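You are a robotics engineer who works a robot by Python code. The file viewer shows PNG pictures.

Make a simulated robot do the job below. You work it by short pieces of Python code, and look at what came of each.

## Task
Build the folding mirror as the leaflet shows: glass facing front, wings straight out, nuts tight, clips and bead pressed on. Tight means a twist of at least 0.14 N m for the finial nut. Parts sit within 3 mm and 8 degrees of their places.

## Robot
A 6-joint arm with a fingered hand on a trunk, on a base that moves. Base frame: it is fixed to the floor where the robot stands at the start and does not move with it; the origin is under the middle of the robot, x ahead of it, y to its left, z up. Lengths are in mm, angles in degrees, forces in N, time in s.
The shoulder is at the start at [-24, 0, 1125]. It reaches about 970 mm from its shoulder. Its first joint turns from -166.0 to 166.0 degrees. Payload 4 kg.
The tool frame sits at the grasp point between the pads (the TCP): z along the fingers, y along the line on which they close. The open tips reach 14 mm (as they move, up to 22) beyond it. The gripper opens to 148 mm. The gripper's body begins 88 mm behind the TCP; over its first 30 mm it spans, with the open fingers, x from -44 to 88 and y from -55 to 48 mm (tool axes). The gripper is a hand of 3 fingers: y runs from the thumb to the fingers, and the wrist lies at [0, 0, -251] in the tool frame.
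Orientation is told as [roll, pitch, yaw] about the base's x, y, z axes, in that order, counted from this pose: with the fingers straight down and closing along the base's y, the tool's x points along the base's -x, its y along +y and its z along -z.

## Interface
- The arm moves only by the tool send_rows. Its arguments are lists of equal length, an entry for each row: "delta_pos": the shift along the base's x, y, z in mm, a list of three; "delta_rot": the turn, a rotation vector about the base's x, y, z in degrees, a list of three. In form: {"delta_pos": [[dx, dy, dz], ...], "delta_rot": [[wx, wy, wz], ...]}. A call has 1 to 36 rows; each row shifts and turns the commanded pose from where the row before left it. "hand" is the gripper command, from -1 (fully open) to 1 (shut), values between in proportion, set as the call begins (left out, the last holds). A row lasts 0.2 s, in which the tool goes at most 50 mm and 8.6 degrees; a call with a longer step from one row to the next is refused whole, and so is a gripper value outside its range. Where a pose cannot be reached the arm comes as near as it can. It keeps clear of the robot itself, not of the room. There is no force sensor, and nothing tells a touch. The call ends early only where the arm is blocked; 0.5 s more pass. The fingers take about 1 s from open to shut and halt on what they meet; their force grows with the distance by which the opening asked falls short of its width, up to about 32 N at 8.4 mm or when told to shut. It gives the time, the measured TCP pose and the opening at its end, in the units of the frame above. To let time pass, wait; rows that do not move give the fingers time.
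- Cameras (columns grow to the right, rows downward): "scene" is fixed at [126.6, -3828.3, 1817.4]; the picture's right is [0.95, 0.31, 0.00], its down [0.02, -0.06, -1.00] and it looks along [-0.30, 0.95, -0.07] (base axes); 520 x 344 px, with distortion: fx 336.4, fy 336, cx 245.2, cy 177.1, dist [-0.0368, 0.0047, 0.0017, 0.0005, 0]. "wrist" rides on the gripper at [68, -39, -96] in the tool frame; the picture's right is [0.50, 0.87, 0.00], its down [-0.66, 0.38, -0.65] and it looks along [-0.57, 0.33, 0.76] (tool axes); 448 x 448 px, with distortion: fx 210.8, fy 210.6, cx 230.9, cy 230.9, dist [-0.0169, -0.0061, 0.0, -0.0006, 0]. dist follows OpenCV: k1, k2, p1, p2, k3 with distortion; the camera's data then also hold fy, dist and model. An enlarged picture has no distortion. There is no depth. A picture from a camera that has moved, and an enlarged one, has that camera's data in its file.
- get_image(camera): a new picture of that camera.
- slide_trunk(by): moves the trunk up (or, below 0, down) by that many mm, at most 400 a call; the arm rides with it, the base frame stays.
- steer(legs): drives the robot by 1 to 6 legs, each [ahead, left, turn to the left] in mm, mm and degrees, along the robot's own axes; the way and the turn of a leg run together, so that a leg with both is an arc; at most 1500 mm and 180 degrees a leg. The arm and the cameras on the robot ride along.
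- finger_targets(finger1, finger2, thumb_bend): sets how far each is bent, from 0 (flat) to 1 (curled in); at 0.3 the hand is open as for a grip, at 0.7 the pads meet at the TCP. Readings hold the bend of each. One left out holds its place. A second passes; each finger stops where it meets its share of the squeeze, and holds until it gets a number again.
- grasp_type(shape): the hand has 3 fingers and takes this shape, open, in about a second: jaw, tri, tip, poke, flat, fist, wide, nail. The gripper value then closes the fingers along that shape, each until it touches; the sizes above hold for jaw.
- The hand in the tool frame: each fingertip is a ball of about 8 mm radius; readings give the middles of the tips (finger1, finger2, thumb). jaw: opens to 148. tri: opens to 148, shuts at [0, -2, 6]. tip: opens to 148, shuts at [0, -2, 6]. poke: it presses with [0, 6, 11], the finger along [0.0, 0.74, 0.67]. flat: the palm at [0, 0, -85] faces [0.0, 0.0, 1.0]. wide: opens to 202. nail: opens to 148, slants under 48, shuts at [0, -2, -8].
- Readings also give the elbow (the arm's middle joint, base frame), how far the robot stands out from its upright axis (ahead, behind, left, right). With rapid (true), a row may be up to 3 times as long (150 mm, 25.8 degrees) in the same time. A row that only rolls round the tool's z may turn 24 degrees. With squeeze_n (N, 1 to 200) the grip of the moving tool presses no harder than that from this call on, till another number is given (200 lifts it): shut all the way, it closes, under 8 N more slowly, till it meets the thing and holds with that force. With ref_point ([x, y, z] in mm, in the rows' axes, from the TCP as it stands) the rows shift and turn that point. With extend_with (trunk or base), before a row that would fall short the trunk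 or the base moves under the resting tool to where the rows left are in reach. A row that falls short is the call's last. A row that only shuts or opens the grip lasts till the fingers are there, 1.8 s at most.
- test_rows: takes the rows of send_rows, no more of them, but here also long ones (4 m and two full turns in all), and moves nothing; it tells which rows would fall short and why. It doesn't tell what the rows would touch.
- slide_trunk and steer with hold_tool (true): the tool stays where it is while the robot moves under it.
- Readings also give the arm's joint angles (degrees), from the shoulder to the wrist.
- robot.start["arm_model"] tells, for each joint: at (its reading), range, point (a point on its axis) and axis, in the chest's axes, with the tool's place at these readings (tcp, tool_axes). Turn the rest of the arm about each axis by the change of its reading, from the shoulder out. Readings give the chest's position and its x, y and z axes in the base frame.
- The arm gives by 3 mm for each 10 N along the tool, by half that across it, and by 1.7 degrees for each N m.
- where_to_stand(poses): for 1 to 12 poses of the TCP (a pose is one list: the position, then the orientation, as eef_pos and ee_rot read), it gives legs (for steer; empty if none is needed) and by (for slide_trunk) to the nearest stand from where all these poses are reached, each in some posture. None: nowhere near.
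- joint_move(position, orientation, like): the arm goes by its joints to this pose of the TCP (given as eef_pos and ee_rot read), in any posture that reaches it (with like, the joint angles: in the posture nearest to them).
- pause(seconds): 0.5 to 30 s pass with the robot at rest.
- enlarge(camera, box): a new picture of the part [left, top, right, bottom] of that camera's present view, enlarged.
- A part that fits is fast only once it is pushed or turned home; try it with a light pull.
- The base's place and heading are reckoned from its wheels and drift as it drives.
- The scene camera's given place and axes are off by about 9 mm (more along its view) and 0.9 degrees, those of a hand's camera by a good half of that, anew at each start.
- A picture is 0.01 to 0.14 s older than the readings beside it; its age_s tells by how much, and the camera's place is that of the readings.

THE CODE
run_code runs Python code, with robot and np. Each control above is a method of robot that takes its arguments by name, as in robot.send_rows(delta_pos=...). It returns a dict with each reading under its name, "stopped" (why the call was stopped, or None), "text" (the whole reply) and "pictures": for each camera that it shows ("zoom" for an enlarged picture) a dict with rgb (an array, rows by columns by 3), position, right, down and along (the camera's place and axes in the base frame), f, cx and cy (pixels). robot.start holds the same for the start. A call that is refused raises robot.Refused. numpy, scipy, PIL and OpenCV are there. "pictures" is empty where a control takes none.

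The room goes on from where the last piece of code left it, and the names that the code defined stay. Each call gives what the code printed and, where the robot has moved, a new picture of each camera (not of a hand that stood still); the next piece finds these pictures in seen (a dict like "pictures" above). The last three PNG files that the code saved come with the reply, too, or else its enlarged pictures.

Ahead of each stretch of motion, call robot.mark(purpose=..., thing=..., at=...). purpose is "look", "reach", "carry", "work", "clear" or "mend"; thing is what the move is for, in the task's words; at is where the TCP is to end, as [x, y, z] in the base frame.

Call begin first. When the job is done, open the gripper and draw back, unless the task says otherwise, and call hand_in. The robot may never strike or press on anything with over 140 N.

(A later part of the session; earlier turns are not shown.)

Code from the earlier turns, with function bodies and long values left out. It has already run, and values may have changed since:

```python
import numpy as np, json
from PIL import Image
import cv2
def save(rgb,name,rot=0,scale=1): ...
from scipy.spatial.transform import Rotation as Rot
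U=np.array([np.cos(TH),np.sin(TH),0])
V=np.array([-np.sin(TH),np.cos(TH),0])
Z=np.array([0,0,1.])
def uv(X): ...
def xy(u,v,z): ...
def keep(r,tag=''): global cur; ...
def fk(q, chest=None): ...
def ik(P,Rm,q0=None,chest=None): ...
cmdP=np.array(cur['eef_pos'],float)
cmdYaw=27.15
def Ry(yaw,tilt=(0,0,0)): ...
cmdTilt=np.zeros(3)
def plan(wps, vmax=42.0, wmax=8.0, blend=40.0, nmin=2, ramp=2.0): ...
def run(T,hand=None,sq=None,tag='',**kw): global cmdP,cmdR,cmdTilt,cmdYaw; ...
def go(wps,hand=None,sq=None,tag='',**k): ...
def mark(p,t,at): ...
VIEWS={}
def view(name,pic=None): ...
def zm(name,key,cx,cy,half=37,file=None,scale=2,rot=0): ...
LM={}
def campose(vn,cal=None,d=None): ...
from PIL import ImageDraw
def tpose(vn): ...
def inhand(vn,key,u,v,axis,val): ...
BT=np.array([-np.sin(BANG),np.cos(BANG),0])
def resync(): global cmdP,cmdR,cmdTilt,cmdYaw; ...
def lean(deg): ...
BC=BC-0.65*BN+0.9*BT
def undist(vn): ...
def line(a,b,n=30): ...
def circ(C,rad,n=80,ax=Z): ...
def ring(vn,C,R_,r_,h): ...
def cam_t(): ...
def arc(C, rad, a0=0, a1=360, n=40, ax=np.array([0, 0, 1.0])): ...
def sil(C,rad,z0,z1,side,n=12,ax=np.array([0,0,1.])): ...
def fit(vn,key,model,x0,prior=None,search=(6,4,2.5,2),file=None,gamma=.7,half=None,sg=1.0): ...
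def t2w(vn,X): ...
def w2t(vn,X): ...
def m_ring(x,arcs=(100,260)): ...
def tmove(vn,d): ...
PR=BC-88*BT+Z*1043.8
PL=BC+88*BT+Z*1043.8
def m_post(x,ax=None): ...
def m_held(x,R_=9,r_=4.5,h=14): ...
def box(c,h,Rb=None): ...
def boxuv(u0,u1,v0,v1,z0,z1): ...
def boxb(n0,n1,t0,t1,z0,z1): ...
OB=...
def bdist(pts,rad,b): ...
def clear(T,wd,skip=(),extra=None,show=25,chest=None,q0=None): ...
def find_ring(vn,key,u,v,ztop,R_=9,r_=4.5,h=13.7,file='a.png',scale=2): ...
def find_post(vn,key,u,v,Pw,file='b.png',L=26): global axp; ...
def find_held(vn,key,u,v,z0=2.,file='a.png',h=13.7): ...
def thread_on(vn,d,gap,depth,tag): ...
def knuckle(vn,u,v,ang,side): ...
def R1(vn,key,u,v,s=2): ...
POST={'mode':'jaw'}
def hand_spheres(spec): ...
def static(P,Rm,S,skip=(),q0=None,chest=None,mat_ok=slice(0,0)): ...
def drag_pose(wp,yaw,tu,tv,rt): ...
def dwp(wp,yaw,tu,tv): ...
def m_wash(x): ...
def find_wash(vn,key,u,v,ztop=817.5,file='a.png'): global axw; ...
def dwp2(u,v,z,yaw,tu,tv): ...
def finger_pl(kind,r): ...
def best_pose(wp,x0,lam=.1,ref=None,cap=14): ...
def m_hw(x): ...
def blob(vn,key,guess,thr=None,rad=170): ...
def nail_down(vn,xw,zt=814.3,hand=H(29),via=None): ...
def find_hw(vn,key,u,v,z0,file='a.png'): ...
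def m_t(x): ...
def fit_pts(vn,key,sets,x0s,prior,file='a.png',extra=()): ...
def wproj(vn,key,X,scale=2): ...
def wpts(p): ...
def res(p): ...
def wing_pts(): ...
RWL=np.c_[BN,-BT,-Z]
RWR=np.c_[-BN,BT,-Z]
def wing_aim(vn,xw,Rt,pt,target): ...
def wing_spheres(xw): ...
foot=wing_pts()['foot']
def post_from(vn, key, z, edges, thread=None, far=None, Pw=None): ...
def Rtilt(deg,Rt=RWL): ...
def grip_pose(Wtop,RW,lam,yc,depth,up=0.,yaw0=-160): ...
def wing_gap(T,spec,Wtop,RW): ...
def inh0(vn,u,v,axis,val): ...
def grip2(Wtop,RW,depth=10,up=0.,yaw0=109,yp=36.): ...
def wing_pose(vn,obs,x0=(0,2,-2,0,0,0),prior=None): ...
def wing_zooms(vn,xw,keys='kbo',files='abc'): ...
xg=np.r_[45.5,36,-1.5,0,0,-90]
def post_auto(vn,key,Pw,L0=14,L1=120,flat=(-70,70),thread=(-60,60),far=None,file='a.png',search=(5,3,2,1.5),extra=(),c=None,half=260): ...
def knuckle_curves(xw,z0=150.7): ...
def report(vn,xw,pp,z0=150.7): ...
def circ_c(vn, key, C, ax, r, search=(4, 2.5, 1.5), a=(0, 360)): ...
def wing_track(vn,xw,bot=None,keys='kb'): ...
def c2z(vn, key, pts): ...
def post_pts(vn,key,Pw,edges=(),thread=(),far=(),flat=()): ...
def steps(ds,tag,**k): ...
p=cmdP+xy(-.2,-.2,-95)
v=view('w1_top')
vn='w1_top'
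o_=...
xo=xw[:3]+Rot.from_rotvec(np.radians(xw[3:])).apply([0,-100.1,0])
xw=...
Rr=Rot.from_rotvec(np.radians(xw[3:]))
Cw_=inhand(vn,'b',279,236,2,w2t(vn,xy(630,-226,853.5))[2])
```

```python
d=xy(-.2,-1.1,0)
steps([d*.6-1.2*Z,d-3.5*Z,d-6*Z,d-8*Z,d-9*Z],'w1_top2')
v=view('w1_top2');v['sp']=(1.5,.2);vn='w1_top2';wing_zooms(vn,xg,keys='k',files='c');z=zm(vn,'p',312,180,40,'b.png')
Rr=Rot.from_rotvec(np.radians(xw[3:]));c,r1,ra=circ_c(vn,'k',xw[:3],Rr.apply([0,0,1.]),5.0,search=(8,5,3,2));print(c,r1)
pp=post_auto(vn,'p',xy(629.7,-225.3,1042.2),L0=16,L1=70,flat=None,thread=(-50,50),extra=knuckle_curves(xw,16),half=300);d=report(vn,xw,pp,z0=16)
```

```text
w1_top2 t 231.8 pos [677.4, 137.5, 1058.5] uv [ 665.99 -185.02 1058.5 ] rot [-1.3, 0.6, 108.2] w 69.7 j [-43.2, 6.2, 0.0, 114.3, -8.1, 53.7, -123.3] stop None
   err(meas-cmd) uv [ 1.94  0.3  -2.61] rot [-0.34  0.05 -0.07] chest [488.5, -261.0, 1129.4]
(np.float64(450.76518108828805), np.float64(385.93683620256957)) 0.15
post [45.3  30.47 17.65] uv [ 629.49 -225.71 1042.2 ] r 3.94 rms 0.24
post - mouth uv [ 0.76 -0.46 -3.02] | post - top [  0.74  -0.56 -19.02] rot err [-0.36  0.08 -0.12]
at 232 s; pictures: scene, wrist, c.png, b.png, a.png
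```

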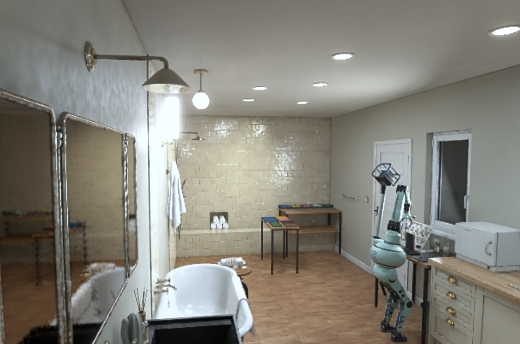

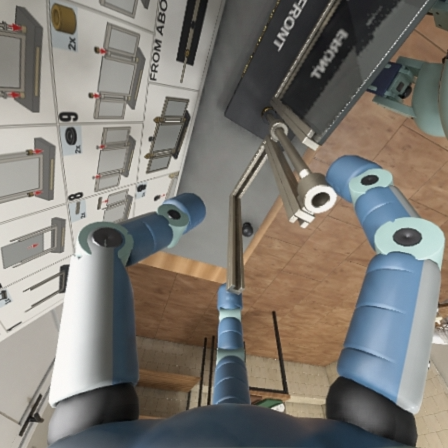

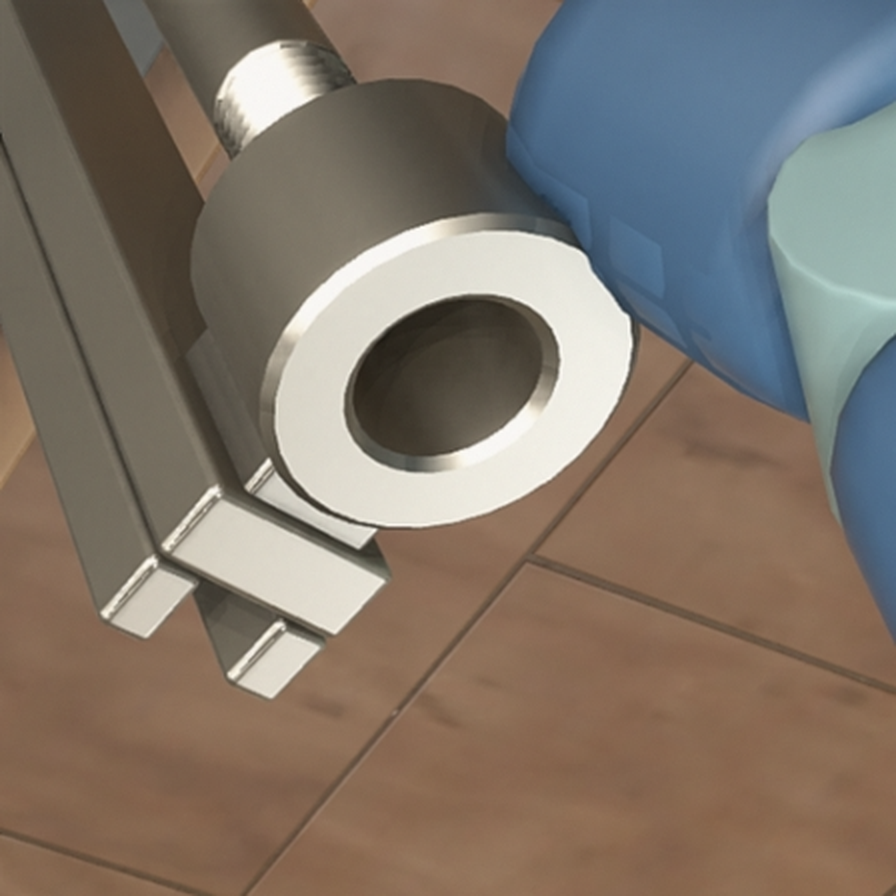

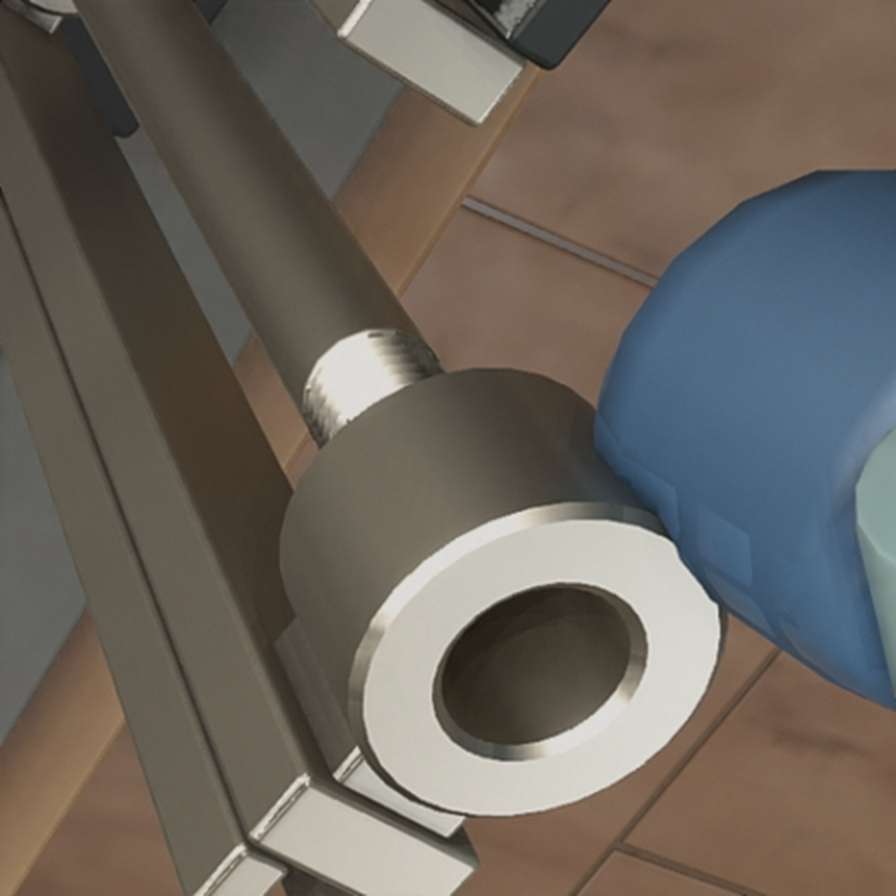

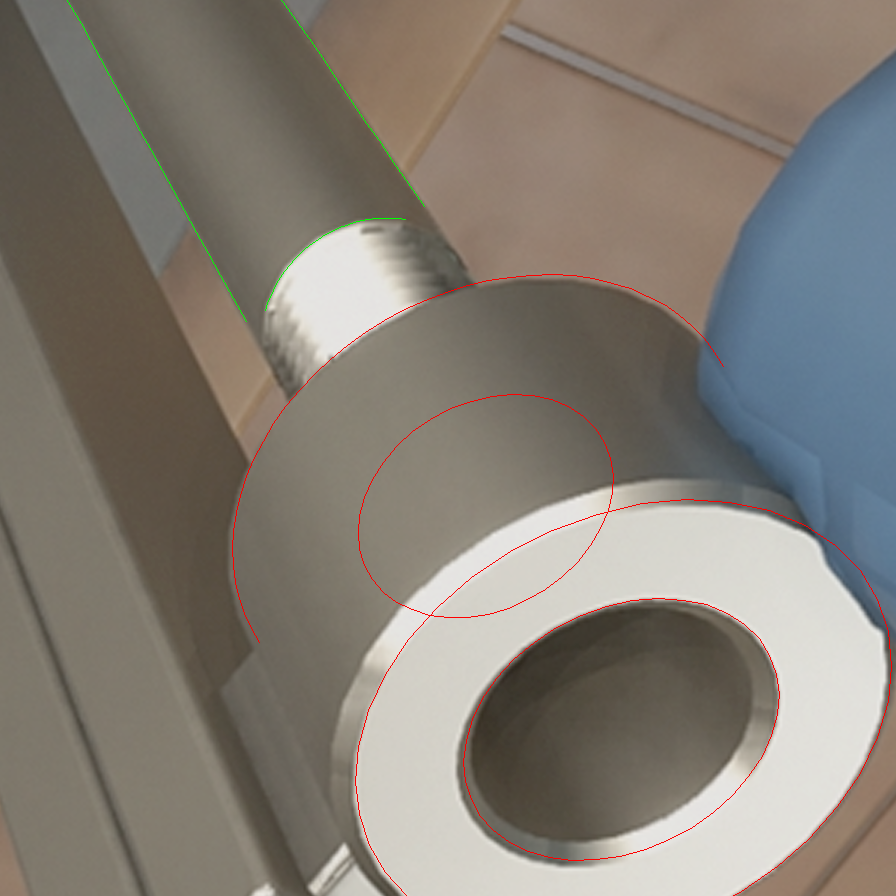

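```python
d=xy(.35,-.2,0)
steps([d*.6-.8*Z,d-2*Z,d-3.5*Z,d-5*Z,d-6.5*Z],'w1_top3')
v=view('w1_top3');v['sp']=(1.5,.2);vn='w1_top3';wing_zooms(vn,xg,keys='k',files='c');z=zm(vn,'p',312,180,40,'b.png')
c,r1,ra=circ_c(vn,'k',xw[:3],Rr.apply([0,0,1.]),5.0,search=(8,5,3,2));print(c,r1,cur['fingertips'])
```

```text
w1_top3 t 233.1 pos [678.8, 137.0, 1052.7] uv [ 667.01 -186.1  1052.7 ] rot [-1.3, 0.6, 108.2] w 69.6 j [-43.0, 6.7, 0.0, 114.9, -8.1, 52.7, -123.3] stop None
   err(meas-cmd) uv [ 2.61 -0.58 -1.91] rot [-0.34  0.05 -0.07] chest [488.6, -261.0, 1129.4]
(np.float64(448.37283186106106), np.float64(384.859558662235)) 0.14 [[59.6, 32.4, 6.1], [-60.5, 33.9, 6.3], [-0.3, -25.9, 6.2]]
at 233 s; pictures: scene, wrist, c.png, b.png
```

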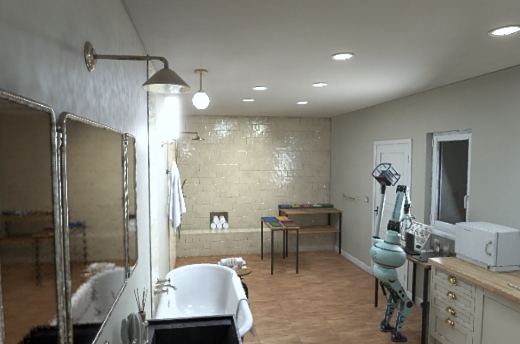

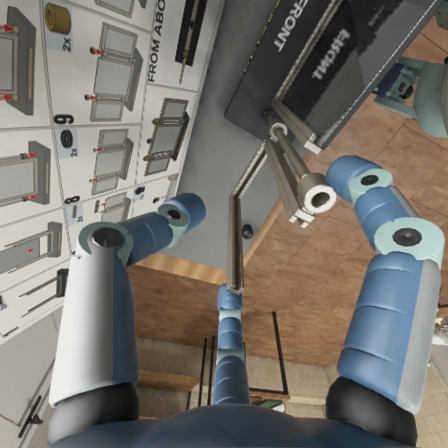

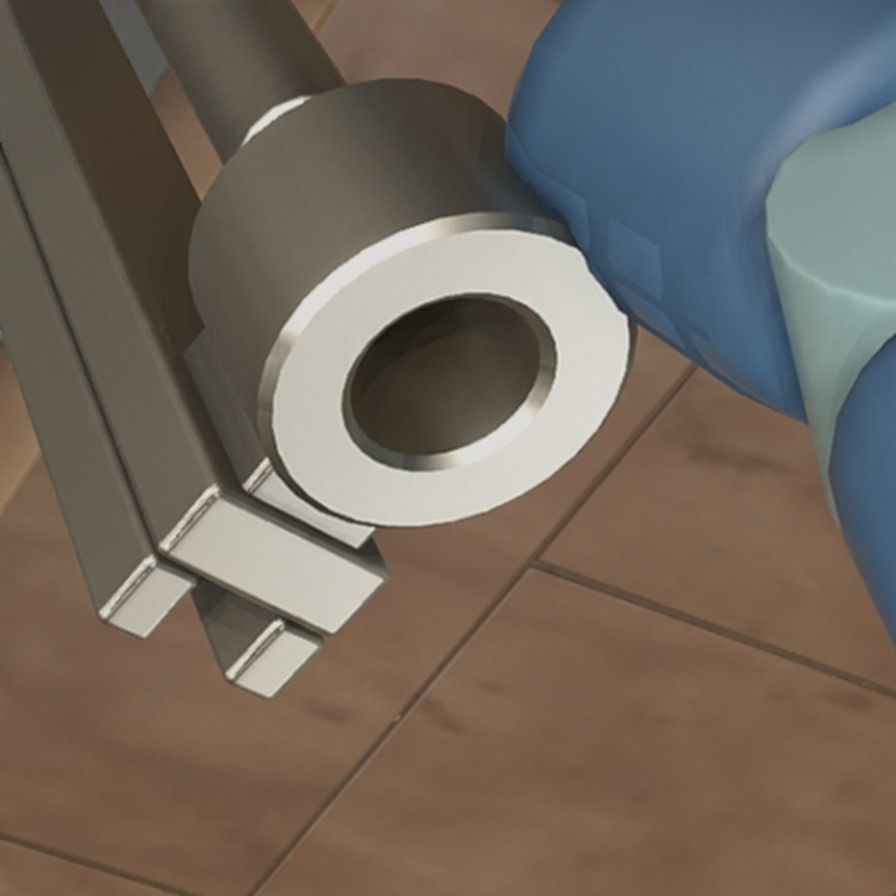

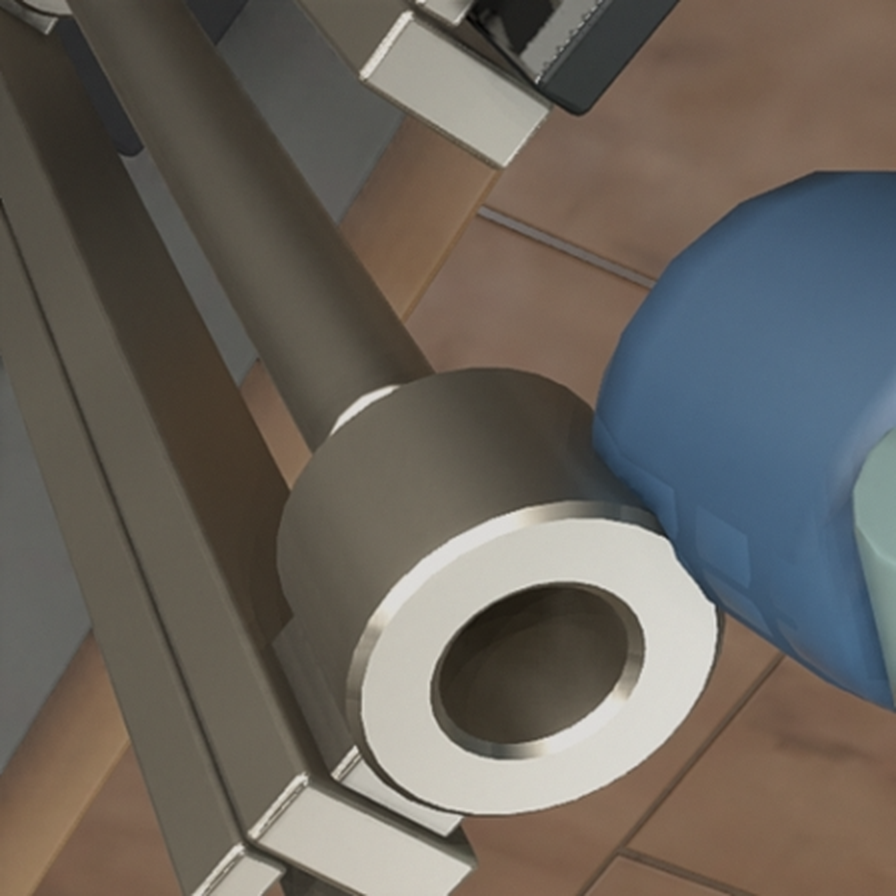

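```python
steps([-k*Z for k in (2,5.5,9.5,13,15)],'w1_low')
v=view('w1_low');z=zm('w1_low','p',312,180,40,'a.png');print(cur['fingertips'])
```

```text
w1_low t 234.4 pos [678.7, 136.6, 1037.8] uv [ 666.74 -186.41 1037.8 ] rot [-1.3, 0.6, 108.2] w 69.6 j [-42.8, 7.9, 0.0, 116.0, -8.4, 50.3, -123.2] stop None
   err(meas-cmd) uv [ 2.34 -0.89 -1.81] rot [-0.34  0.05 -0.07] chest [488.6, -261.0, 1129.4]
[[59.6, 32.4, 6.1], [-60.5, 33.9, 6.3], [-0.3, -25.9, 6.2]]
at 234 s; pictures: scene, wrist, a.png
```

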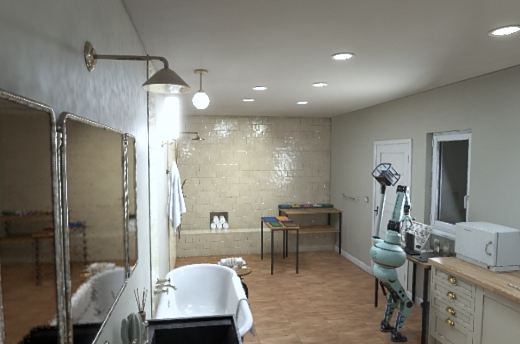

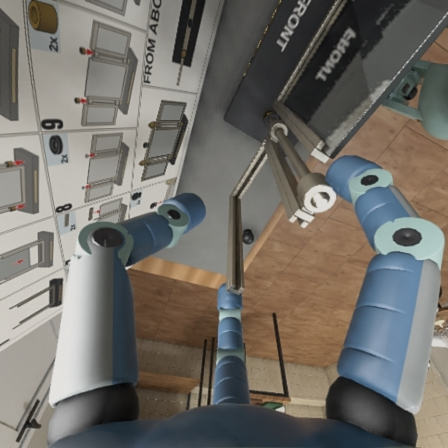

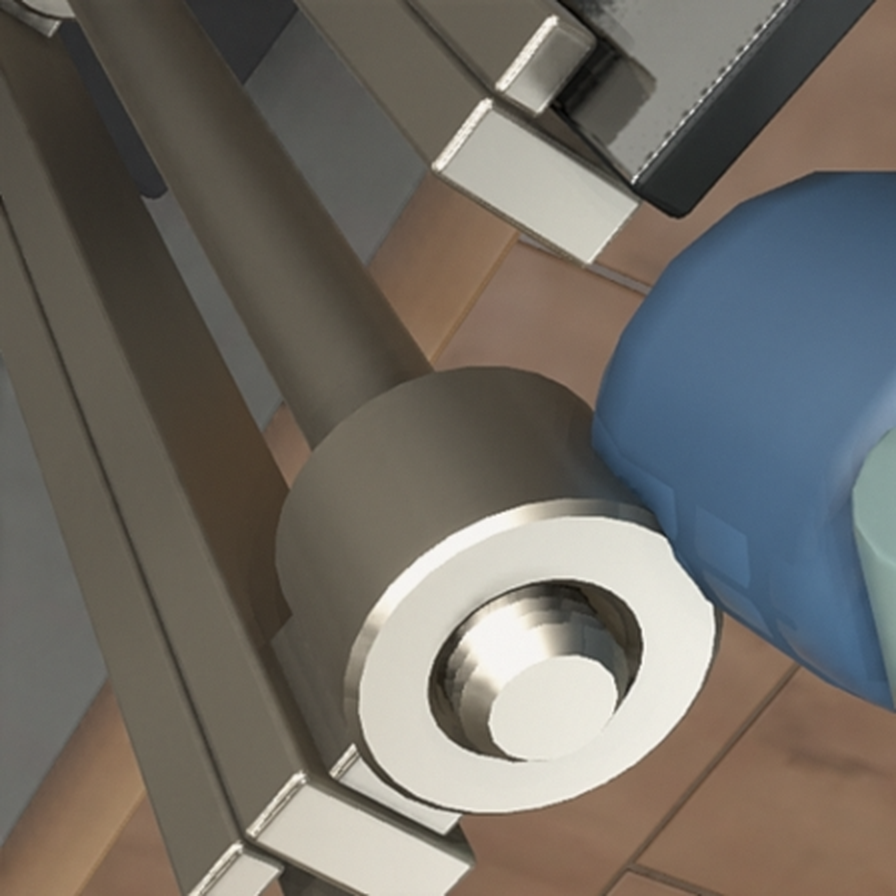

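```python
mark('clear','wing frame',cmdP)
keep(robot.finger_targets(finger1=.32,finger2=.32),'w1_release');print(cur['fingertips'])
v=view('w1_done');v['sp']=(1.5,.2);vn='w1_done'
xs=np.r_[44.9,31,34,xw[3:]];wing_zooms(vn,xs)
```

```text
w1_release t 235.3 pos [678.7, 136.5, 1038.0] uv [ 666.7 -186.5 1038. ] rot [-1.2, 0.5, 108.2] w 76.7 j [-42.7, 7.9, 0.0, 116.0, -8.3, 50.4, -123.2] stop None
[[66.6, 37.3, 5.5], [-65.7, 38.0, 6.8], [-0.3, -25.9, 6.2]]
at 235 s; pictures: scene, wrist, a.png, b.png, c.png
```

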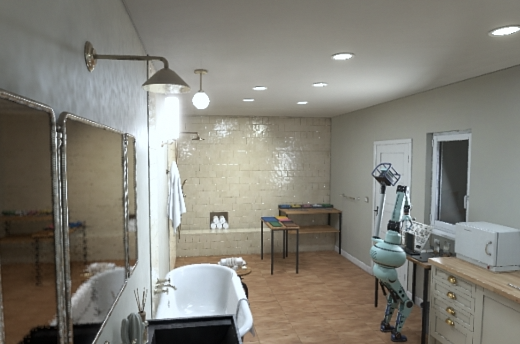

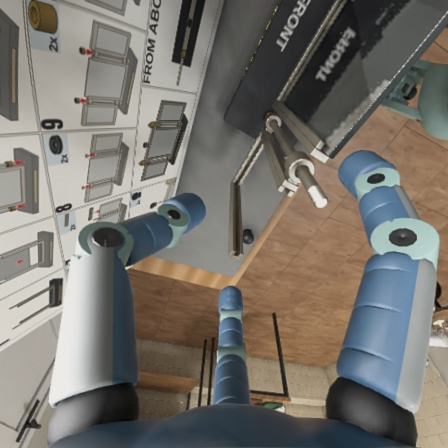

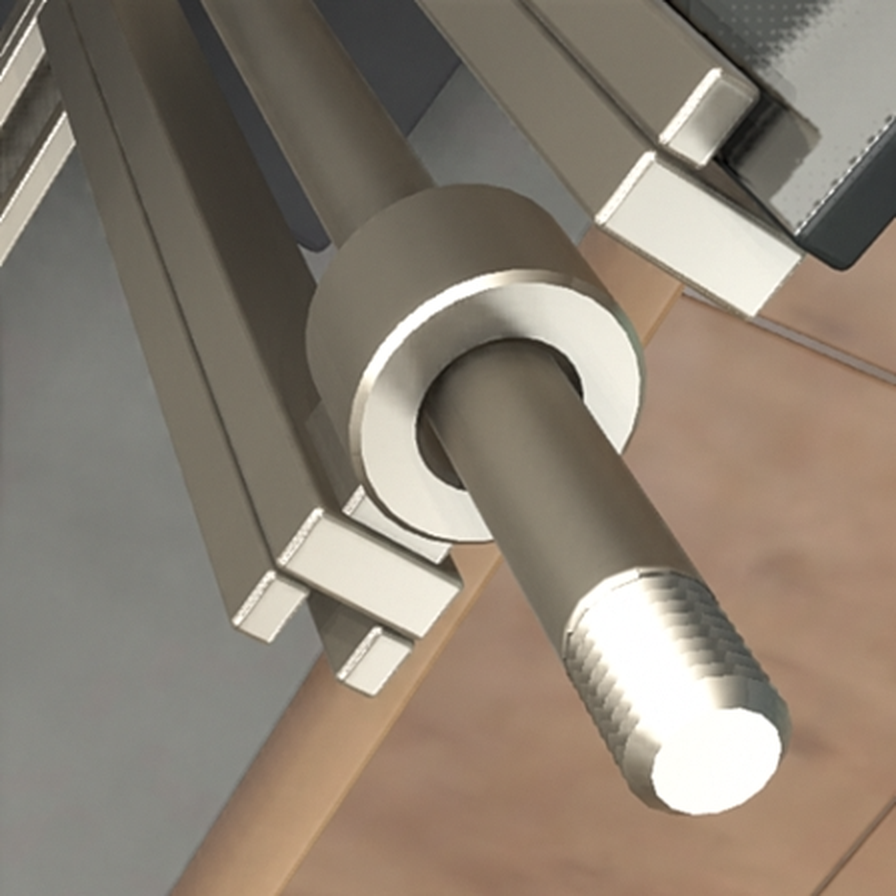

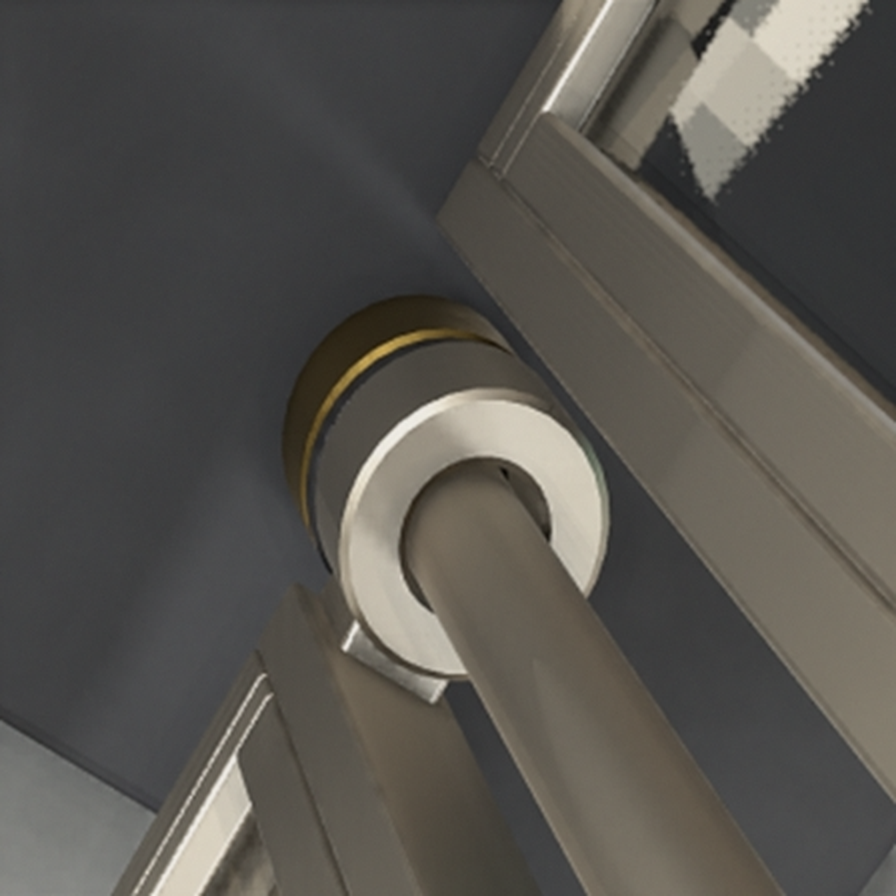

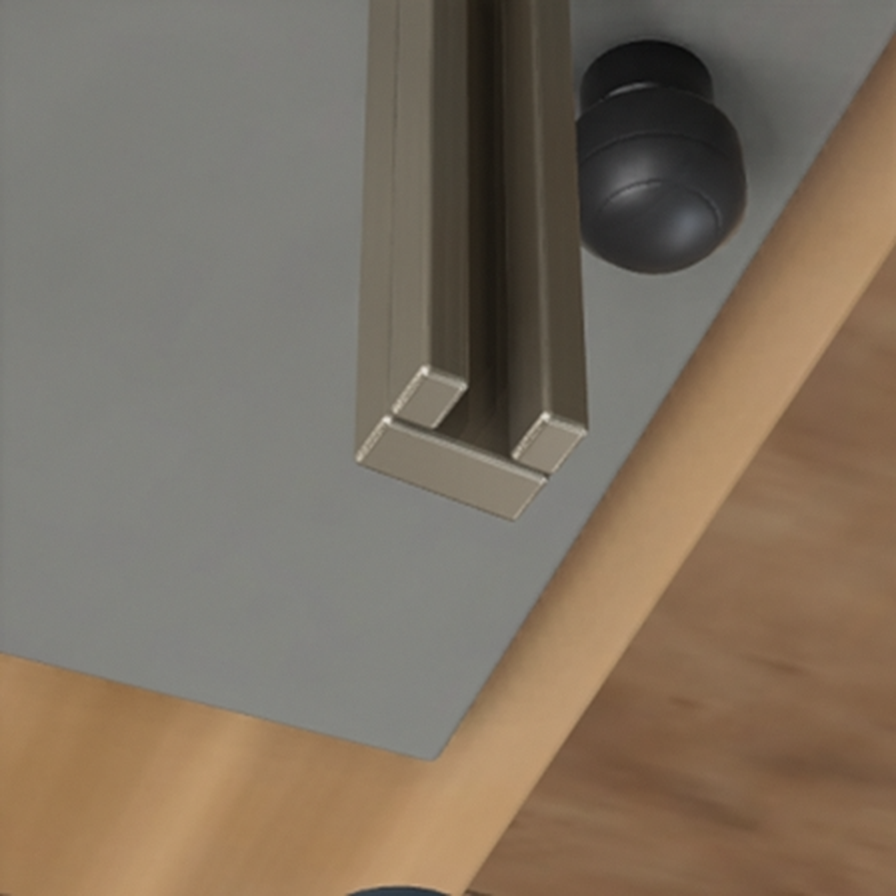

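```python
o_={'k':dict(top=(499,415),webP=(320,506),webM=(464,585),w1P=(275,565),lipP=(231,621),lipM=(373,698)),'b':dict(bot=(477,536)),
    'o':dict(olP=(428,364),olM=(589,428),obP=(355,460),obM=(514,522))}
xs=wing_pose(vn,o_,x0=xs)
Rr=Rot.from_rotvec(np.radians(xs[3:]));Rwing=tpose(vn)[0]@Rr.as_matrix();print('rot err',uv(np.degrees(Rot.from_matrix(Rwing@RWL.T).as_rotvec())),'top',uv(t2w(vn,xs[:3])),'foot',uv(t2w(vn,xs[:3]+Rr.apply(foot))))
for k,b in OB.items(): print(k,uv(b[0]).round(),b[1].round(),np.round(b[2][:,0],2))
print(cur['chest position'],cur['chest axes'],cur['robot x, y, heading'])
```

```text
wing in tool [43.91 31.67 37.19] rot vs grip [-1.38 -0.14 -1.97] sd [0.11 0.15 0.19 0.04 0.07 0.08] cost 4.9 foot [ 43.6   35.31 187.84] outer [-56.13  35.1   36.9 ]
rot err [-0.36  0.24  0.93] top [ 629.16 -224.59 1001.89] foot [ 628.54 -225.53  851.19]
sill [1074. -100.  982.] [ 46. 500.  14.] [0.89 0.45 0.  ]
wall [1136. -350. 1200.] [  64. 1150. 1200.] [0.89 0.45 0.  ]
leaflet [ 803. -136.  947.] [150. 211.   3.] [0.45 0.23 0.87]
strutR [ 843. -286.  857.] [52.  6. 43.] [0.89 0.45 0.  ]
strutL [842.  13. 857.] [52.  8. 43.] [0.89 0.45 0.  ]
counter [  794. -1109.   440.] [279. 391. 440.] [0.89 0.45 0.  ]
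appl [  901. -1018.  1040.] [172. 282. 160.] [0.89 0.45 0.  ]
gA [ 876. -402.  891.] [ 4. 40. 77.] [0.89 0.45 0.  ]
gB [ 877. -540.  891.] [ 4. 40. 77.] [0.89 0.45 0.  ]
rackA [ 876. -402.  824.] [16. 30. 10.] [0.89 0.45 0.  ]
rackB [ 877. -540.  824.] [16. 30. 10.] [0.89 0.45 0.  ]
rackC [ 965. -468.  824.] [16. 31. 10.] [0.89 0.45 0.  ]
frame [ 618. -314.  922.] [ 6. 76. 87.] [0.94 0.33 0.  ]
glass [ 618. -314.  928.] [ 2. 70. 93.] [0.94 0.33 0.  ]
postR [ 606. -401.  940.] [  4.   4. 104.] [0.94 0.33 0.  ]
postL [ 630. -227.  940.] [  4.   4. 104.] [0.94 0.33 0.  ]
base [ 618. -314.  825.] [ 51. 120.  11.] [0.94 0.33 0.  ]
wing1 [ 564. -114.  890.] [14. 56. 76.] [0.89 0.45 0.  ]
wing2 [ 987. -135.  890.] [19. 55. 76.] [0.89 0.45 0.  ]
dowel1 [ 788. -358.  830.] [ 5.  6. 16.] [0.89 0.45 0.  ]
dowel2 [ 788. -495.  830.] [ 6.  6. 16.] [0.89 0.45 0.  ]
bar [ 844. -486.  820.] [12. 98.  6.] [0.89 0.45 0.  ]
fin1 [ 910. -596.  828.] [12. 12. 14.] [0.89 0.45 0.  ]
fin2 [ 999. -594.  828.] [12. 12. 14.] [0.89 0.45 0.  ]
clip2 [1006. -265.  822.] [44.  6.  8.] [-0.1  1.   0. ]
foot [ 824. -136.  816.] [ 94. 210.   2.] [0.89 0.45 0.  ]
[488.5, -261.0, 1129.4] [[0.8812, 0.4539, -0.1322], [-0.4579, 0.889, 0.0], [0.1175, 0.0606, 0.9912]] [535.8, -235.2, 27.4]
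at 235 s; pictures: none, as the robot has not moved
```

```python
OB.pop('wing1')
OB['wL_in']=boxb(-9,9,79,108,853,1003);OB['wL_out']=boxb(-6,6,178,189,853,1003);OB['wL_rail']=boxb(-6,6,100,189,853,867)
OB['bead']=boxuv(551,579,-39,-11,814,846)
ch0=(np.array(cur['chest position']),np.array(cur['chest axes']).T)
W2top=xy(997.5,-89,964.7);a2=np.arctan2(94,23);e2=np.cos(a2)*U+np.sin(a2)*V   # wing +y: outer -> knuckle
RW2=np.c_[np.cross(e2,-Z),e2,-Z];print(np.linalg.det(RW2))
g2=grip2(W2top,RW2,yaw0=-77);g2p=grip2(PR-4*Z,RWR,yaw0=-77,yp=32);print(uv(g2[0]),g2[1],uv(g2p[0]),g2p[1])
sp2=[('jaw',78),('jaw',78),('jaw',25)]
def az(P,ch): d=P-ch[0];return np.degrees(np.arctan2(d[1],d[0]))
def chk(name,P,yaw,spec,ch,tilt=(0,0,0),skip=(),mode='jaw',show=30):
    POST['mode']=mode;a=az(P,ch)-27.4
    q0=[-a,15,0,100,0,50,np.clip(-(yaw-az(P,ch))-83,-160,160)]
    q,e=ik(P,Ry(yaw,tilt),q0,ch);print('%-10s'%name,'err',round(e,1),q.round(),end=' ')
    S=hand_spheres(spec);Rm=Ry(yaw,tilt);pts=P+S[:,:3]@Rm.T;rad=S[:,3];J=fk(q,ch)[2];fa=np.linspace(J[4],J[5],10);a6=np.cross(J[5]-J[4],Rm[:,2]);a6/=np.linalg.norm(a6)
    pts=np.vstack([pts,fa,J[5]+25*a6,J[5]-25*a6]);rad=np.r_[rad,[45]*8,40,40,40,40];o={}
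    for k,b in OB.items():
        if k in skip: continue
        d=bdist(pts,rad,b);j=d.argmin()
        if d[j]<show:o[k]=(round(float(d[j])),'arm' if j>=len(S) else 'finger' if j<45 else 'body' if j<50 else 'cam')
    print(o);return q
for du,dv in [(14,354),(14,450)]:
    ch=(ch0[0]+du*U+dv*V,ch0[1]);print('stand',uv(ch[0]))
    chk('wing2',g2[0],g2[1],sp2,ch,skip=['wing2']);chk('wing2 up',g2[0]+280*Z,g2[1],sp2,ch,skip=['wing2']);chk('wingR',g2p[0],g2p[1],sp2,ch);chk('wingR up',g2p[0]+185*Z,g2p[1],sp2,ch)
    chk('gB',xy(876,-540,956),-63,40,ch,skip=['gB']);chk('gB up',xy(876,-540,1100),-63,40,ch,skip=['gB'])
    chk('glassL',BC+BT*143+Z*(1005-BC[2]),-70,40,ch);chk('postL',PL-8*Z,0,28,ch,mode='nail');chk('postR',PR-8*Z,0,28,ch,mode='nail')
    chk('wa4',xy(994,-46,814),57,28,ch,tilt=-9*V,mode='nail',skip=['wing2']);chk('sp4',xy(955,71,830),57,32,ch,skip=['wing2']);chk('clip2',xy(1006,-265,826),27,36,ch,tilt=-9*V,skip=['wing2','clip2'])
    chk('wa1',xy(884,-473,814),0,28,ch,mode='nail',skip=['gA','gB']);chk('sp1',xy(593,-527,830),0,32,ch);chk('bar',xy(843,-486,828),-63,44,ch,skip=['gA','gB','bar']);chk('fin1',xy(910,-596,835),0,44,ch,skip=['gA','gB','fin1'])
POST['mode']='jaw'
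```

```text
0.9999999999999999
[ 951.71 -124.69  960.7 ] -76.74904898341931 [ 568.01 -441.75 1035.8 ] -70.75
stand [ 330.77 -100.33 1129.4 ]
wing2      err 0.0 [ 3. 36.  0. 81.  0. 56. 11.] {'sill': (14, 'finger'), 'leaflet': (26, 'body')}
wing2 up   err 0.0 [ 3. 29.  0. 44.  0. 99. 11.] {}
wingR      err 0.0 [ 62.   8.   0. 119.   9.  50. -59.] {'frame': (12, 'finger'), 'glass': (2, 'finger'), 'postR': (5, 'finger')}
wingR up   err 0.0 [ 65.  -1.   0.  98.   7.  80. -58.] {}
gB         err 0.0 [ 42.  53.   0.  51.   5.  70. -43.] {}
gB up      err 0.0 [ 43.  51.   0.  31.   5.  92. -42.] {}
glassL     err 0.0 [ 16.  -7.   0. 141.   3.  39. -11.] {'frame': (26, 'finger'), 'glass': (30, 'finger'), 'postL': (10, 'finger'), 'wL_in': (1, 'finger'), 'wL_out': (2, 'finger')}
postL      err 0.0 [ 28.  -9.   0. 137.   5.  46. -93.] {'frame': (25, 'finger'), 'glass': (14, 'finger'), 'postL': (7, 'finger')}
postR      err 0.0 [  54.    6.    0.  121.    8.   49. -122.] {'frame': (26, 'finger'), 'glass': (17, 'finger'), 'postR': (7, 'finger')}
wa4        err 0.0 [  -5.   50.    0.   80.   -3.   33. -113.] {'sill': (25, 'body'), 'leaflet': (2, 'arm'), 'foot': (17, 'finger')}
sp4        err 0.0 [ -16.   51.    0.   74.   -3.   47. -102.] {'leaflet': (11, 'arm'), 'strutL': (20, 'cam'), 'foot': (4, 'finger')}
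clip2      err 0.0 [  15.   53.    0.   71.    7.   40. -110.] {'sill': (8, 'body'), 'wall': (15, 'finger'), 'leaflet': (14, 'arm'), 'strutR': (11, 'cam')}
wa1        err 0.0 [  36.   58.    0.   66.    6.   50. -102.] {'rackA': (-7, 'finger'), 'rackB': (-11, 'finger'), 'rackC': (7, 'finger'), 'bar': (-1, 'finger')}
sp1        err 0.0 [  61.   41.    0.  107.   14.   29. -136.] {}
bar        err 0.0 [ 39.  53.   0.  74.   7.  47. -43.] {'rackA': (9, 'finger'), 'rackB': (-10, 'finger'), 'dowel2': (-4, 'finger')}
fin1       err 13.2 [  42.   82.    0.   12.    5.   79. -106.] {'rackB': (-9, 'finger'), 'bar': (28, 'finger'), 'fin2': (24, 'finger')}
stand [ 330.77   -4.33 1129.4 ]
wing2      err 0.0 [12. 37.  0. 77.  2. 58.  1.] {'sill': (14, 'finger'), 'leaflet': (26, 'body')}
wing2 up   err 0.0 [ 13.  33.   0.  38.   2. 102.   2.] {}
wingR      err 0.0 [ 67.  20.   0. 103.   9.  55. -64.] {'frame': (12, 'finger'), 'glass': (2, 'finger'), 'postR': (5, 'finger')}
wingR up   err 0.0 [ 70.  13.   0.  82.   7.  83. -63.] {}
gB         err 18.4 [ 47.  73.   0.  12.   6.  88. -47.] {}
gB up      err 41.1 [ 48.  62.   0.  12.   6.  96. -47.] {}
glassL     err 0.0 [ 33.  -1.   0. 135.   6.  40. -31.] {'frame': (26, 'finger'), 'glass': (30, 'finger'), 'postL': (10, 'finger'), 'wL_in': (1, 'finger'), 'wL_out': (2, 'finger')}
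postL      err 0.0 [  42.   -1.    0.  128.    7.   47. -110.] {'frame': (25, 'finger'), 'glass': (14, 'finger'), 'postL': (7, 'finger')}
postR      err 0.0 [  61.   17.    0.  106.    8.   54. -128.] {'frame': (26, 'finger'), 'glass': (17, 'finger'), 'postR': (7, 'finger')}
wa4        err 0.0 [   4.   50.    0.   80.    2.   33. -126.] {'sill': (25, 'body'), 'leaflet': (2, 'arm'), 'foot': (17, 'finger')}
sp4        err 0.0 [  -7.   49.    0.   80.   -1.   44. -112.] {'leaflet': (13, 'arm'), 'strutL': (20, 'cam'), 'foot': (4, 'finger')}
clip2      err 0.0 [  23.   59.    0.   60.    9.   46. -119.] {'sill': (8, 'body'), 'wall': (15, 'finger'), 'leaflet': (7, 'arm'), 'strutR': (11, 'cam')}
wa1        err 0.0 [  42.   71.    0.   38.    6.   65. -107.] {'rackA': (-7, 'finger'), 'rackB': (-11, 'finger'), 'rackC': (7, 'finger'), 'bar': (-1, 'finger')}
sp1        err 0.0 [  66.   50.    0.   87.   11.   40. -137.] {}
bar        err 0.0 [ 45.  64.   0.  51.   6.  60. -48.] {'rackA': (9, 'finger'), 'rackB': (-10, 'finger'), 'dowel2': (-4, 'finger')}
fin1       err 65.1 [  47.   82.    0.   12.    6.   73. -111.] {'rackB': (-9, 'finger'), 'bar': (28, 'finger'), 'fin2': (24, 'finger')}
at 235 s; pictures: none, as the robot has not moved
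```

```python
wps=[(cmdP+xy(4,0,45),100,np.zeros(3)),(xy(770,-165,1125),5,np.zeros(3))]
T=plan(wps,wmax=8.4,blend=25);clear(T,sp2,show=30)
mark('reach','wing frame',wps[-1][0])
run(T,tag='to B 1')
keep(robot.steer(legs=[[16,354,0]],hold_tool=True),'steer B');print(cur['text'][:1200])
```

```text
clearance {'postL': (6.7, 0.0, 'finger'), 'glass': (7.0, 0.0, 'finger'), 'frame': (16.1, 0.0, 'finger'), 'wL_out': (23.8, 0.0, 'finger'), 'wL_in': (24.3, 0.0, 'finger')} rows 15 | q min [ -43.    6.    0.   88.   -8.   50. -123.] max [-37.  16.   0. 116.  -5.  70. -30.]
to B 1 t 238.6 pos [762.5, 203.1, 1123.2] uv [ 771.6 -165.2 1123.2] rot [-0.1, 0.4, 4.8] w 79.1 j [-36.3, 16.2, 0.0, 87.6, -4.6, 70.3, -29.9] stop None
   err(meas-cmd) uv [ 1.6 -0.2 -1.8] rot [-0.13  0.39 -0.2 ] chest [488.6, -261.1, 1129.4]
steer B t 246.3 pos [757.1, 207.6, 1125.4] uv [ 768.83 -158.74 1125.4 ] rot [0.0, 0.2, 5.7] w 79.1 j [10.0, 0.4, 0.0, 107.9, 1.4, 64.4, -78.3] stop None
t: 246.3
eef_pos: [757.1, 207.6, 1125.4]
ee_rot: [0.0, 0.2, 5.7]
gripper_width: 79.1
shape: fingers
bend: [0.32, 0.32, 0.6]
fingertips: [[67.8, 39.6, 6.0], [-66.8, 38.4, 5.9], [0.1, -26.1, 6.1]]
joint angles: [10.0, 0.4, 0.0, 107.9, 1.4, 64.4, -78.3]
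elbow: [447.7, 107.5, 1490.9]
trunk travel left (down, up): [-275.0, 42.0]
robot x, y, heading: [382.3, 83.6, 28.0]
stands out: [475.0, 278.0, 331.0, 260.0]
chest position: [337.9, 59.6, 1128.2]
chest axes: [[0.8753, 0.4652, -0.1324], [-0.4693, 0.8831, 0.0003], [0.1171, 0.0619, 0.9912]]
at 246 s; pictures: scene, wrist
```

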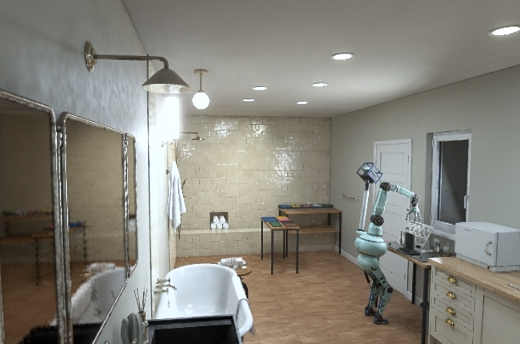

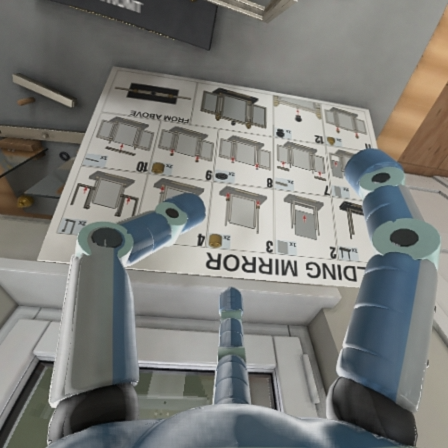

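```python
resync();print(uv(cmdP),cmdYaw,cmdTilt)
for k,X in LM.items(): print(k,uv(X).round(1),end='; ')
v=view('B0');v['sp']=(1.5,.2);vn='B0'
def wpx(vn,X):
    Rc,Pc=campose(vn);Y=(np.atleast_2d(X)-Pc)@Rc;p=VIEWS[vn]['pic'];K=np.array([[p['f'],0,p['cx']],[0,p['fy'],p['cy']],[0,0,1]])
    return cv2.projectPoints(Y,np.zeros(3),np.zeros(3),K,np.array(p['dist']))[0][:,0],Y[:,2]
def overlay(vn,file,pts=None,scale=3):
    im=Image.fromarray(VIEWS[vn]['pic']['rgb']).resize((448*scale,448*scale),Image.LANCZOS);dr=ImageDraw.Draw(im)
    for k,X in (pts or LM).items():
        p,dz=wpx(vn,X)
        if dz[0]>0 and (0<=p[0]).all() and (p[0]<448).all():
            x,y=(p[0]+.5)*scale;dr.line([x-5,y,x+5,y],fill='red');dr.line([x,y-5,x,y+5],fill='red');dr.text((x+6,y),k,fill='red')
    im.save(file)
overlay(vn,'a.png')
```

```text
[ 768.83 -158.74 1125.4 ] 5.700000000000001 [-0.02  0.2   0.  ]
gC_TR [ 963.9 -540.5  993. ]; gC_TL [ 964.1 -401.3  992.6]; gB_TL [ 874.1 -501.2  967.4]; gB_TR [ 874.  -579.2  967.9]; wa1 [ 883.9 -472.5  818.1]; barL [ 840.3 -397.8  824.9]; sp2 [ 805.1 -578.2  828.2]; barpin [ 843.  -485.9  831.8]; clip1_b [ 750.6 -502.1  830.1]; clip1_c [ 761.4 -505.   829.7]; gA_TL [ 874.1 -361.7  967.3]; gA_TR [ 874.8 -439.5  968.3]; matFR [1042.3 -620.5  814. ]; postR [ 606.1 -401.1 1043.9]; barR [ 843.6 -573.7  825.7]; gC_BL [ 962.4 -401.7  813.8]; sp3 [ 975.7 -363.2  834.1]; fin1 [ 910.1 -596.5  840.6]; fin2 [ 999.4 -593.5  841.4]; wa2 [1025.8 -427.3  816.3]; wa3 [1016.7 -489.4  815.3]; postL [ 629.9 -226.7 1043.4]; chR_NO [ 602.1 -388.3 1009.5]; baseNR [ 551.5 -425.6  834.3]; baseFL [ 685.  -202.4  832.4]; chR_FO [ 613.4 -389.7 1008.7]; chL_FO [ 634.1 -240.4 1009.4]; chL_lip [ 632.7 -249.3 1008.8]; chR_lip [ 614.8 -380.3 1009.3]; railR [ 614.8 -380.5  848.2]; footR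 [ 613.4 -389.9  838.4];
at 246 s; pictures: a.png
```

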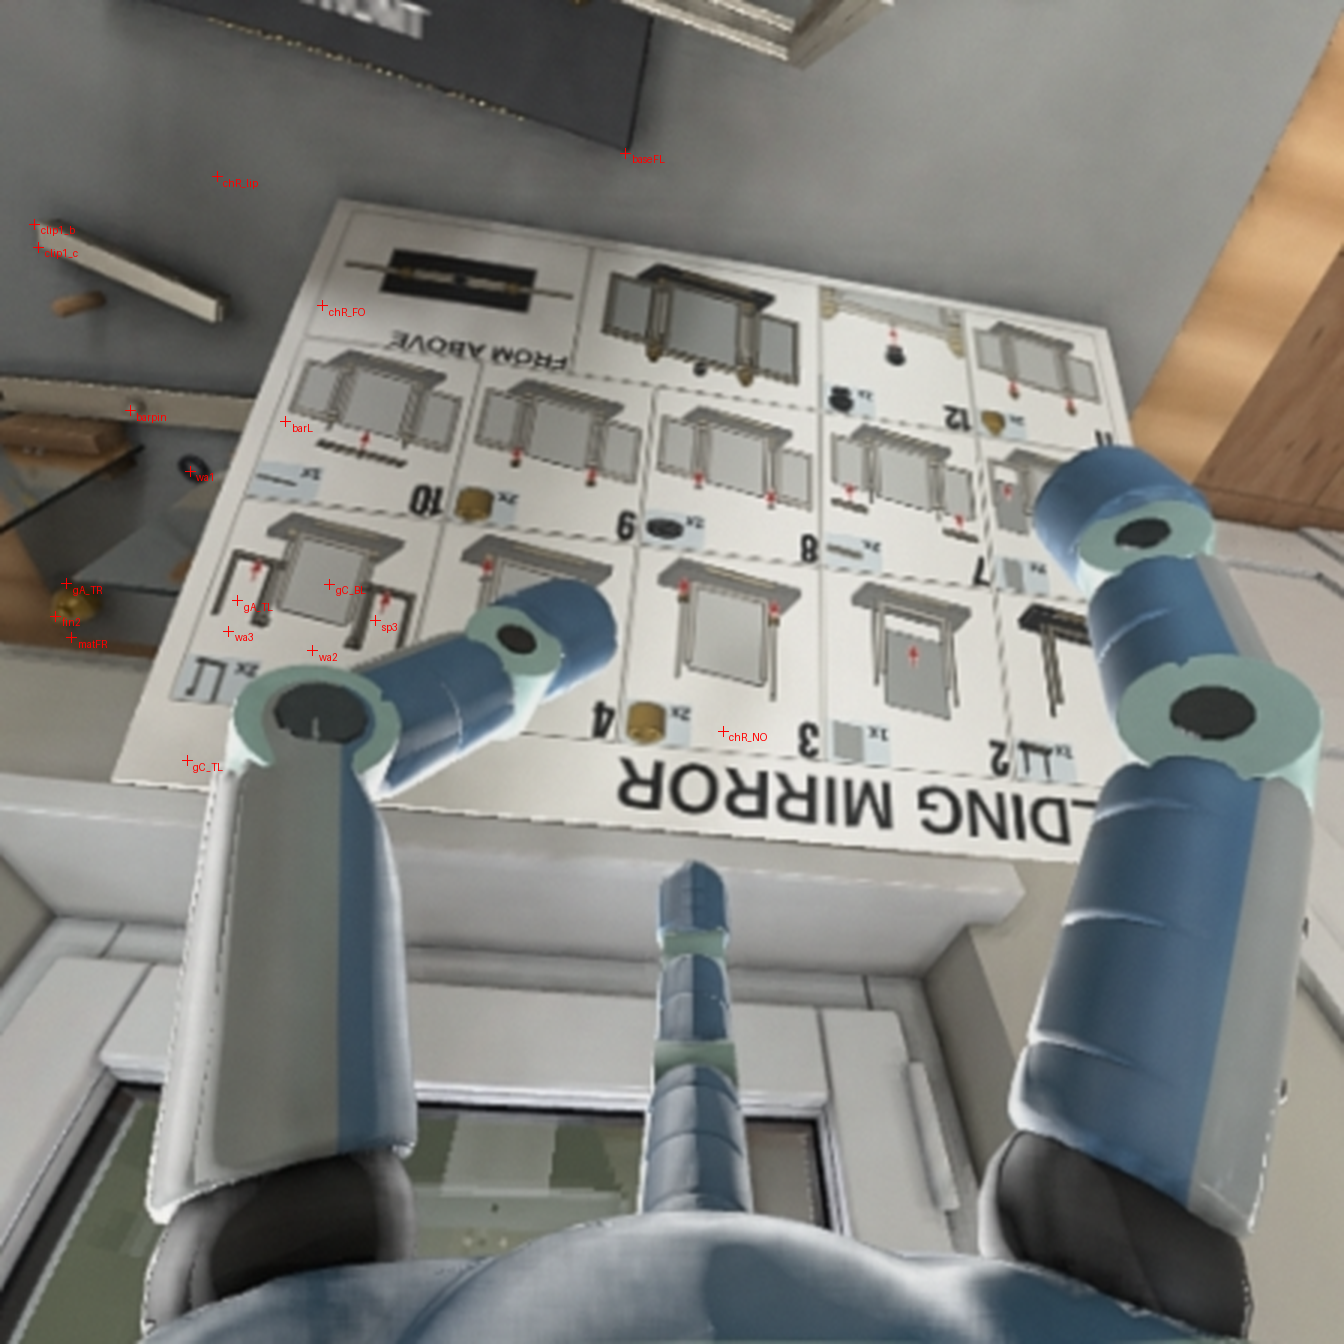

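```python
hov=g2[0]+xy(0,0,62)
wps=[(xy(945,-128,1135),-66,np.zeros(3)),(hov,g2[1],np.zeros(3))]
T=plan(wps,wmax=8.4,vmax=30,blend=30,ramp=2.5);clear(T,sp2,show=30)
```

```text
clearance {'leaflet': (6.0, 14.0, 'finger'), 'sill': (21.9, 15.0, 'finger')} rows 15 | q min [  4.   0.   0.  70.   1.  64. -78.] max [ 10.  32.   0. 108.   1.  77.  11.]
at 246 s; pictures: none, as the robot has not moved
```

```python
wps=[(xy(965,-128,1138),-70,np.zeros(3)),(g2[0]+xy(6,0,50),g2[1],np.zeros(3))]
T=plan(wps,wmax=8.4,vmax=30,blend=30,ramp=2.5);clear(T,sp2,show=30)
S=hand_spheres(sp2)
for s in T[-6:]:
    pts=s[:3]+S[:,:3]@Ry(s[3],s[4:]).T;d=bdist(pts,S[:,3],OB['leaflet']);j=d.argmin();print(uv(s[:3]).round(),round(d[j],1),j,S[j].round(),uv(pts[j]).round())
```

```text
clearance {'sill': (9.8, 16.0, 'finger'), 'leaflet': (13.5, 14.5, 'finger')} rows 16 | q min [  4.   0.   0.  63.   0.  63. -78.] max [ 10.  33.   0. 108.   1.  80.  11.]
[ 963. -128. 1118.] 58.2 44 [ -0. -26.   5.  10.] [ 937. -124. 1113.]
[ 962. -127. 1090.] 42.1 39 [ -0. -39. -18.  12.] [ 924. -120. 1108.]
[ 961. -126. 1061.] 26.7 37 [ -0. -46. -32.  12.] [ 916. -117. 1093.]
[ 959. -125. 1033.] 13.7 34 [ -0. -53. -46.  13.] [ 907. -114. 1079.]
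[ 958. -125. 1016.] 16.0 34 [ -0. -53. -46.  13.] [ 906. -112. 1062.]
[ 958. -125. 1011.] 18.3 33 [ -0. -49. -56.  13.] [ 910. -113. 1067.]
at 246 s; pictures: none, as the robot has not moved
```

```python
wps=[(xy(965,-128,1138),-70,np.zeros(3)),(g2[0]+xy(5,0,56),g2[1],np.zeros(3))]
mark('reach','wing frame',wps[-1][0])
go(wps,wmax=8.4,vmax=28,blend=30,ramp=3,tag='w2_hov')
v=view('w2_hov');v['sp']=(1.5,.2);vn='w2_hov'
xh=np.r_[w2t(vn,W2top),0,0,-90];print(xh)
zm(vn,'k',286,150,45,'a.png');zm(vn,'o',238,208,45,'b.png');save(v['pic']['rgb'],'c.png',scale=2)
```

```text
w2_hov t 250.0 pos [909.1, 323.6, 1016.5] uv [ 956.93 -124.39 1016.5 ] rot [-0.3, 0.0, -76.5] w 79.1 j [3.6, 33.4, 0.0, 75.0, 0.6, 64.3, 10.7] stop None
   err(meas-cmd) uv [ 0.22  0.3  -0.2 ] rot [-0.07  0.29  0.25] chest [337.5, 59.7, 1128.2]
[ 44.46  31.58  51.92   0.     0.   -90.  ]
at 250 s; pictures: scene, wrist, a.png, b.png, c.png
```

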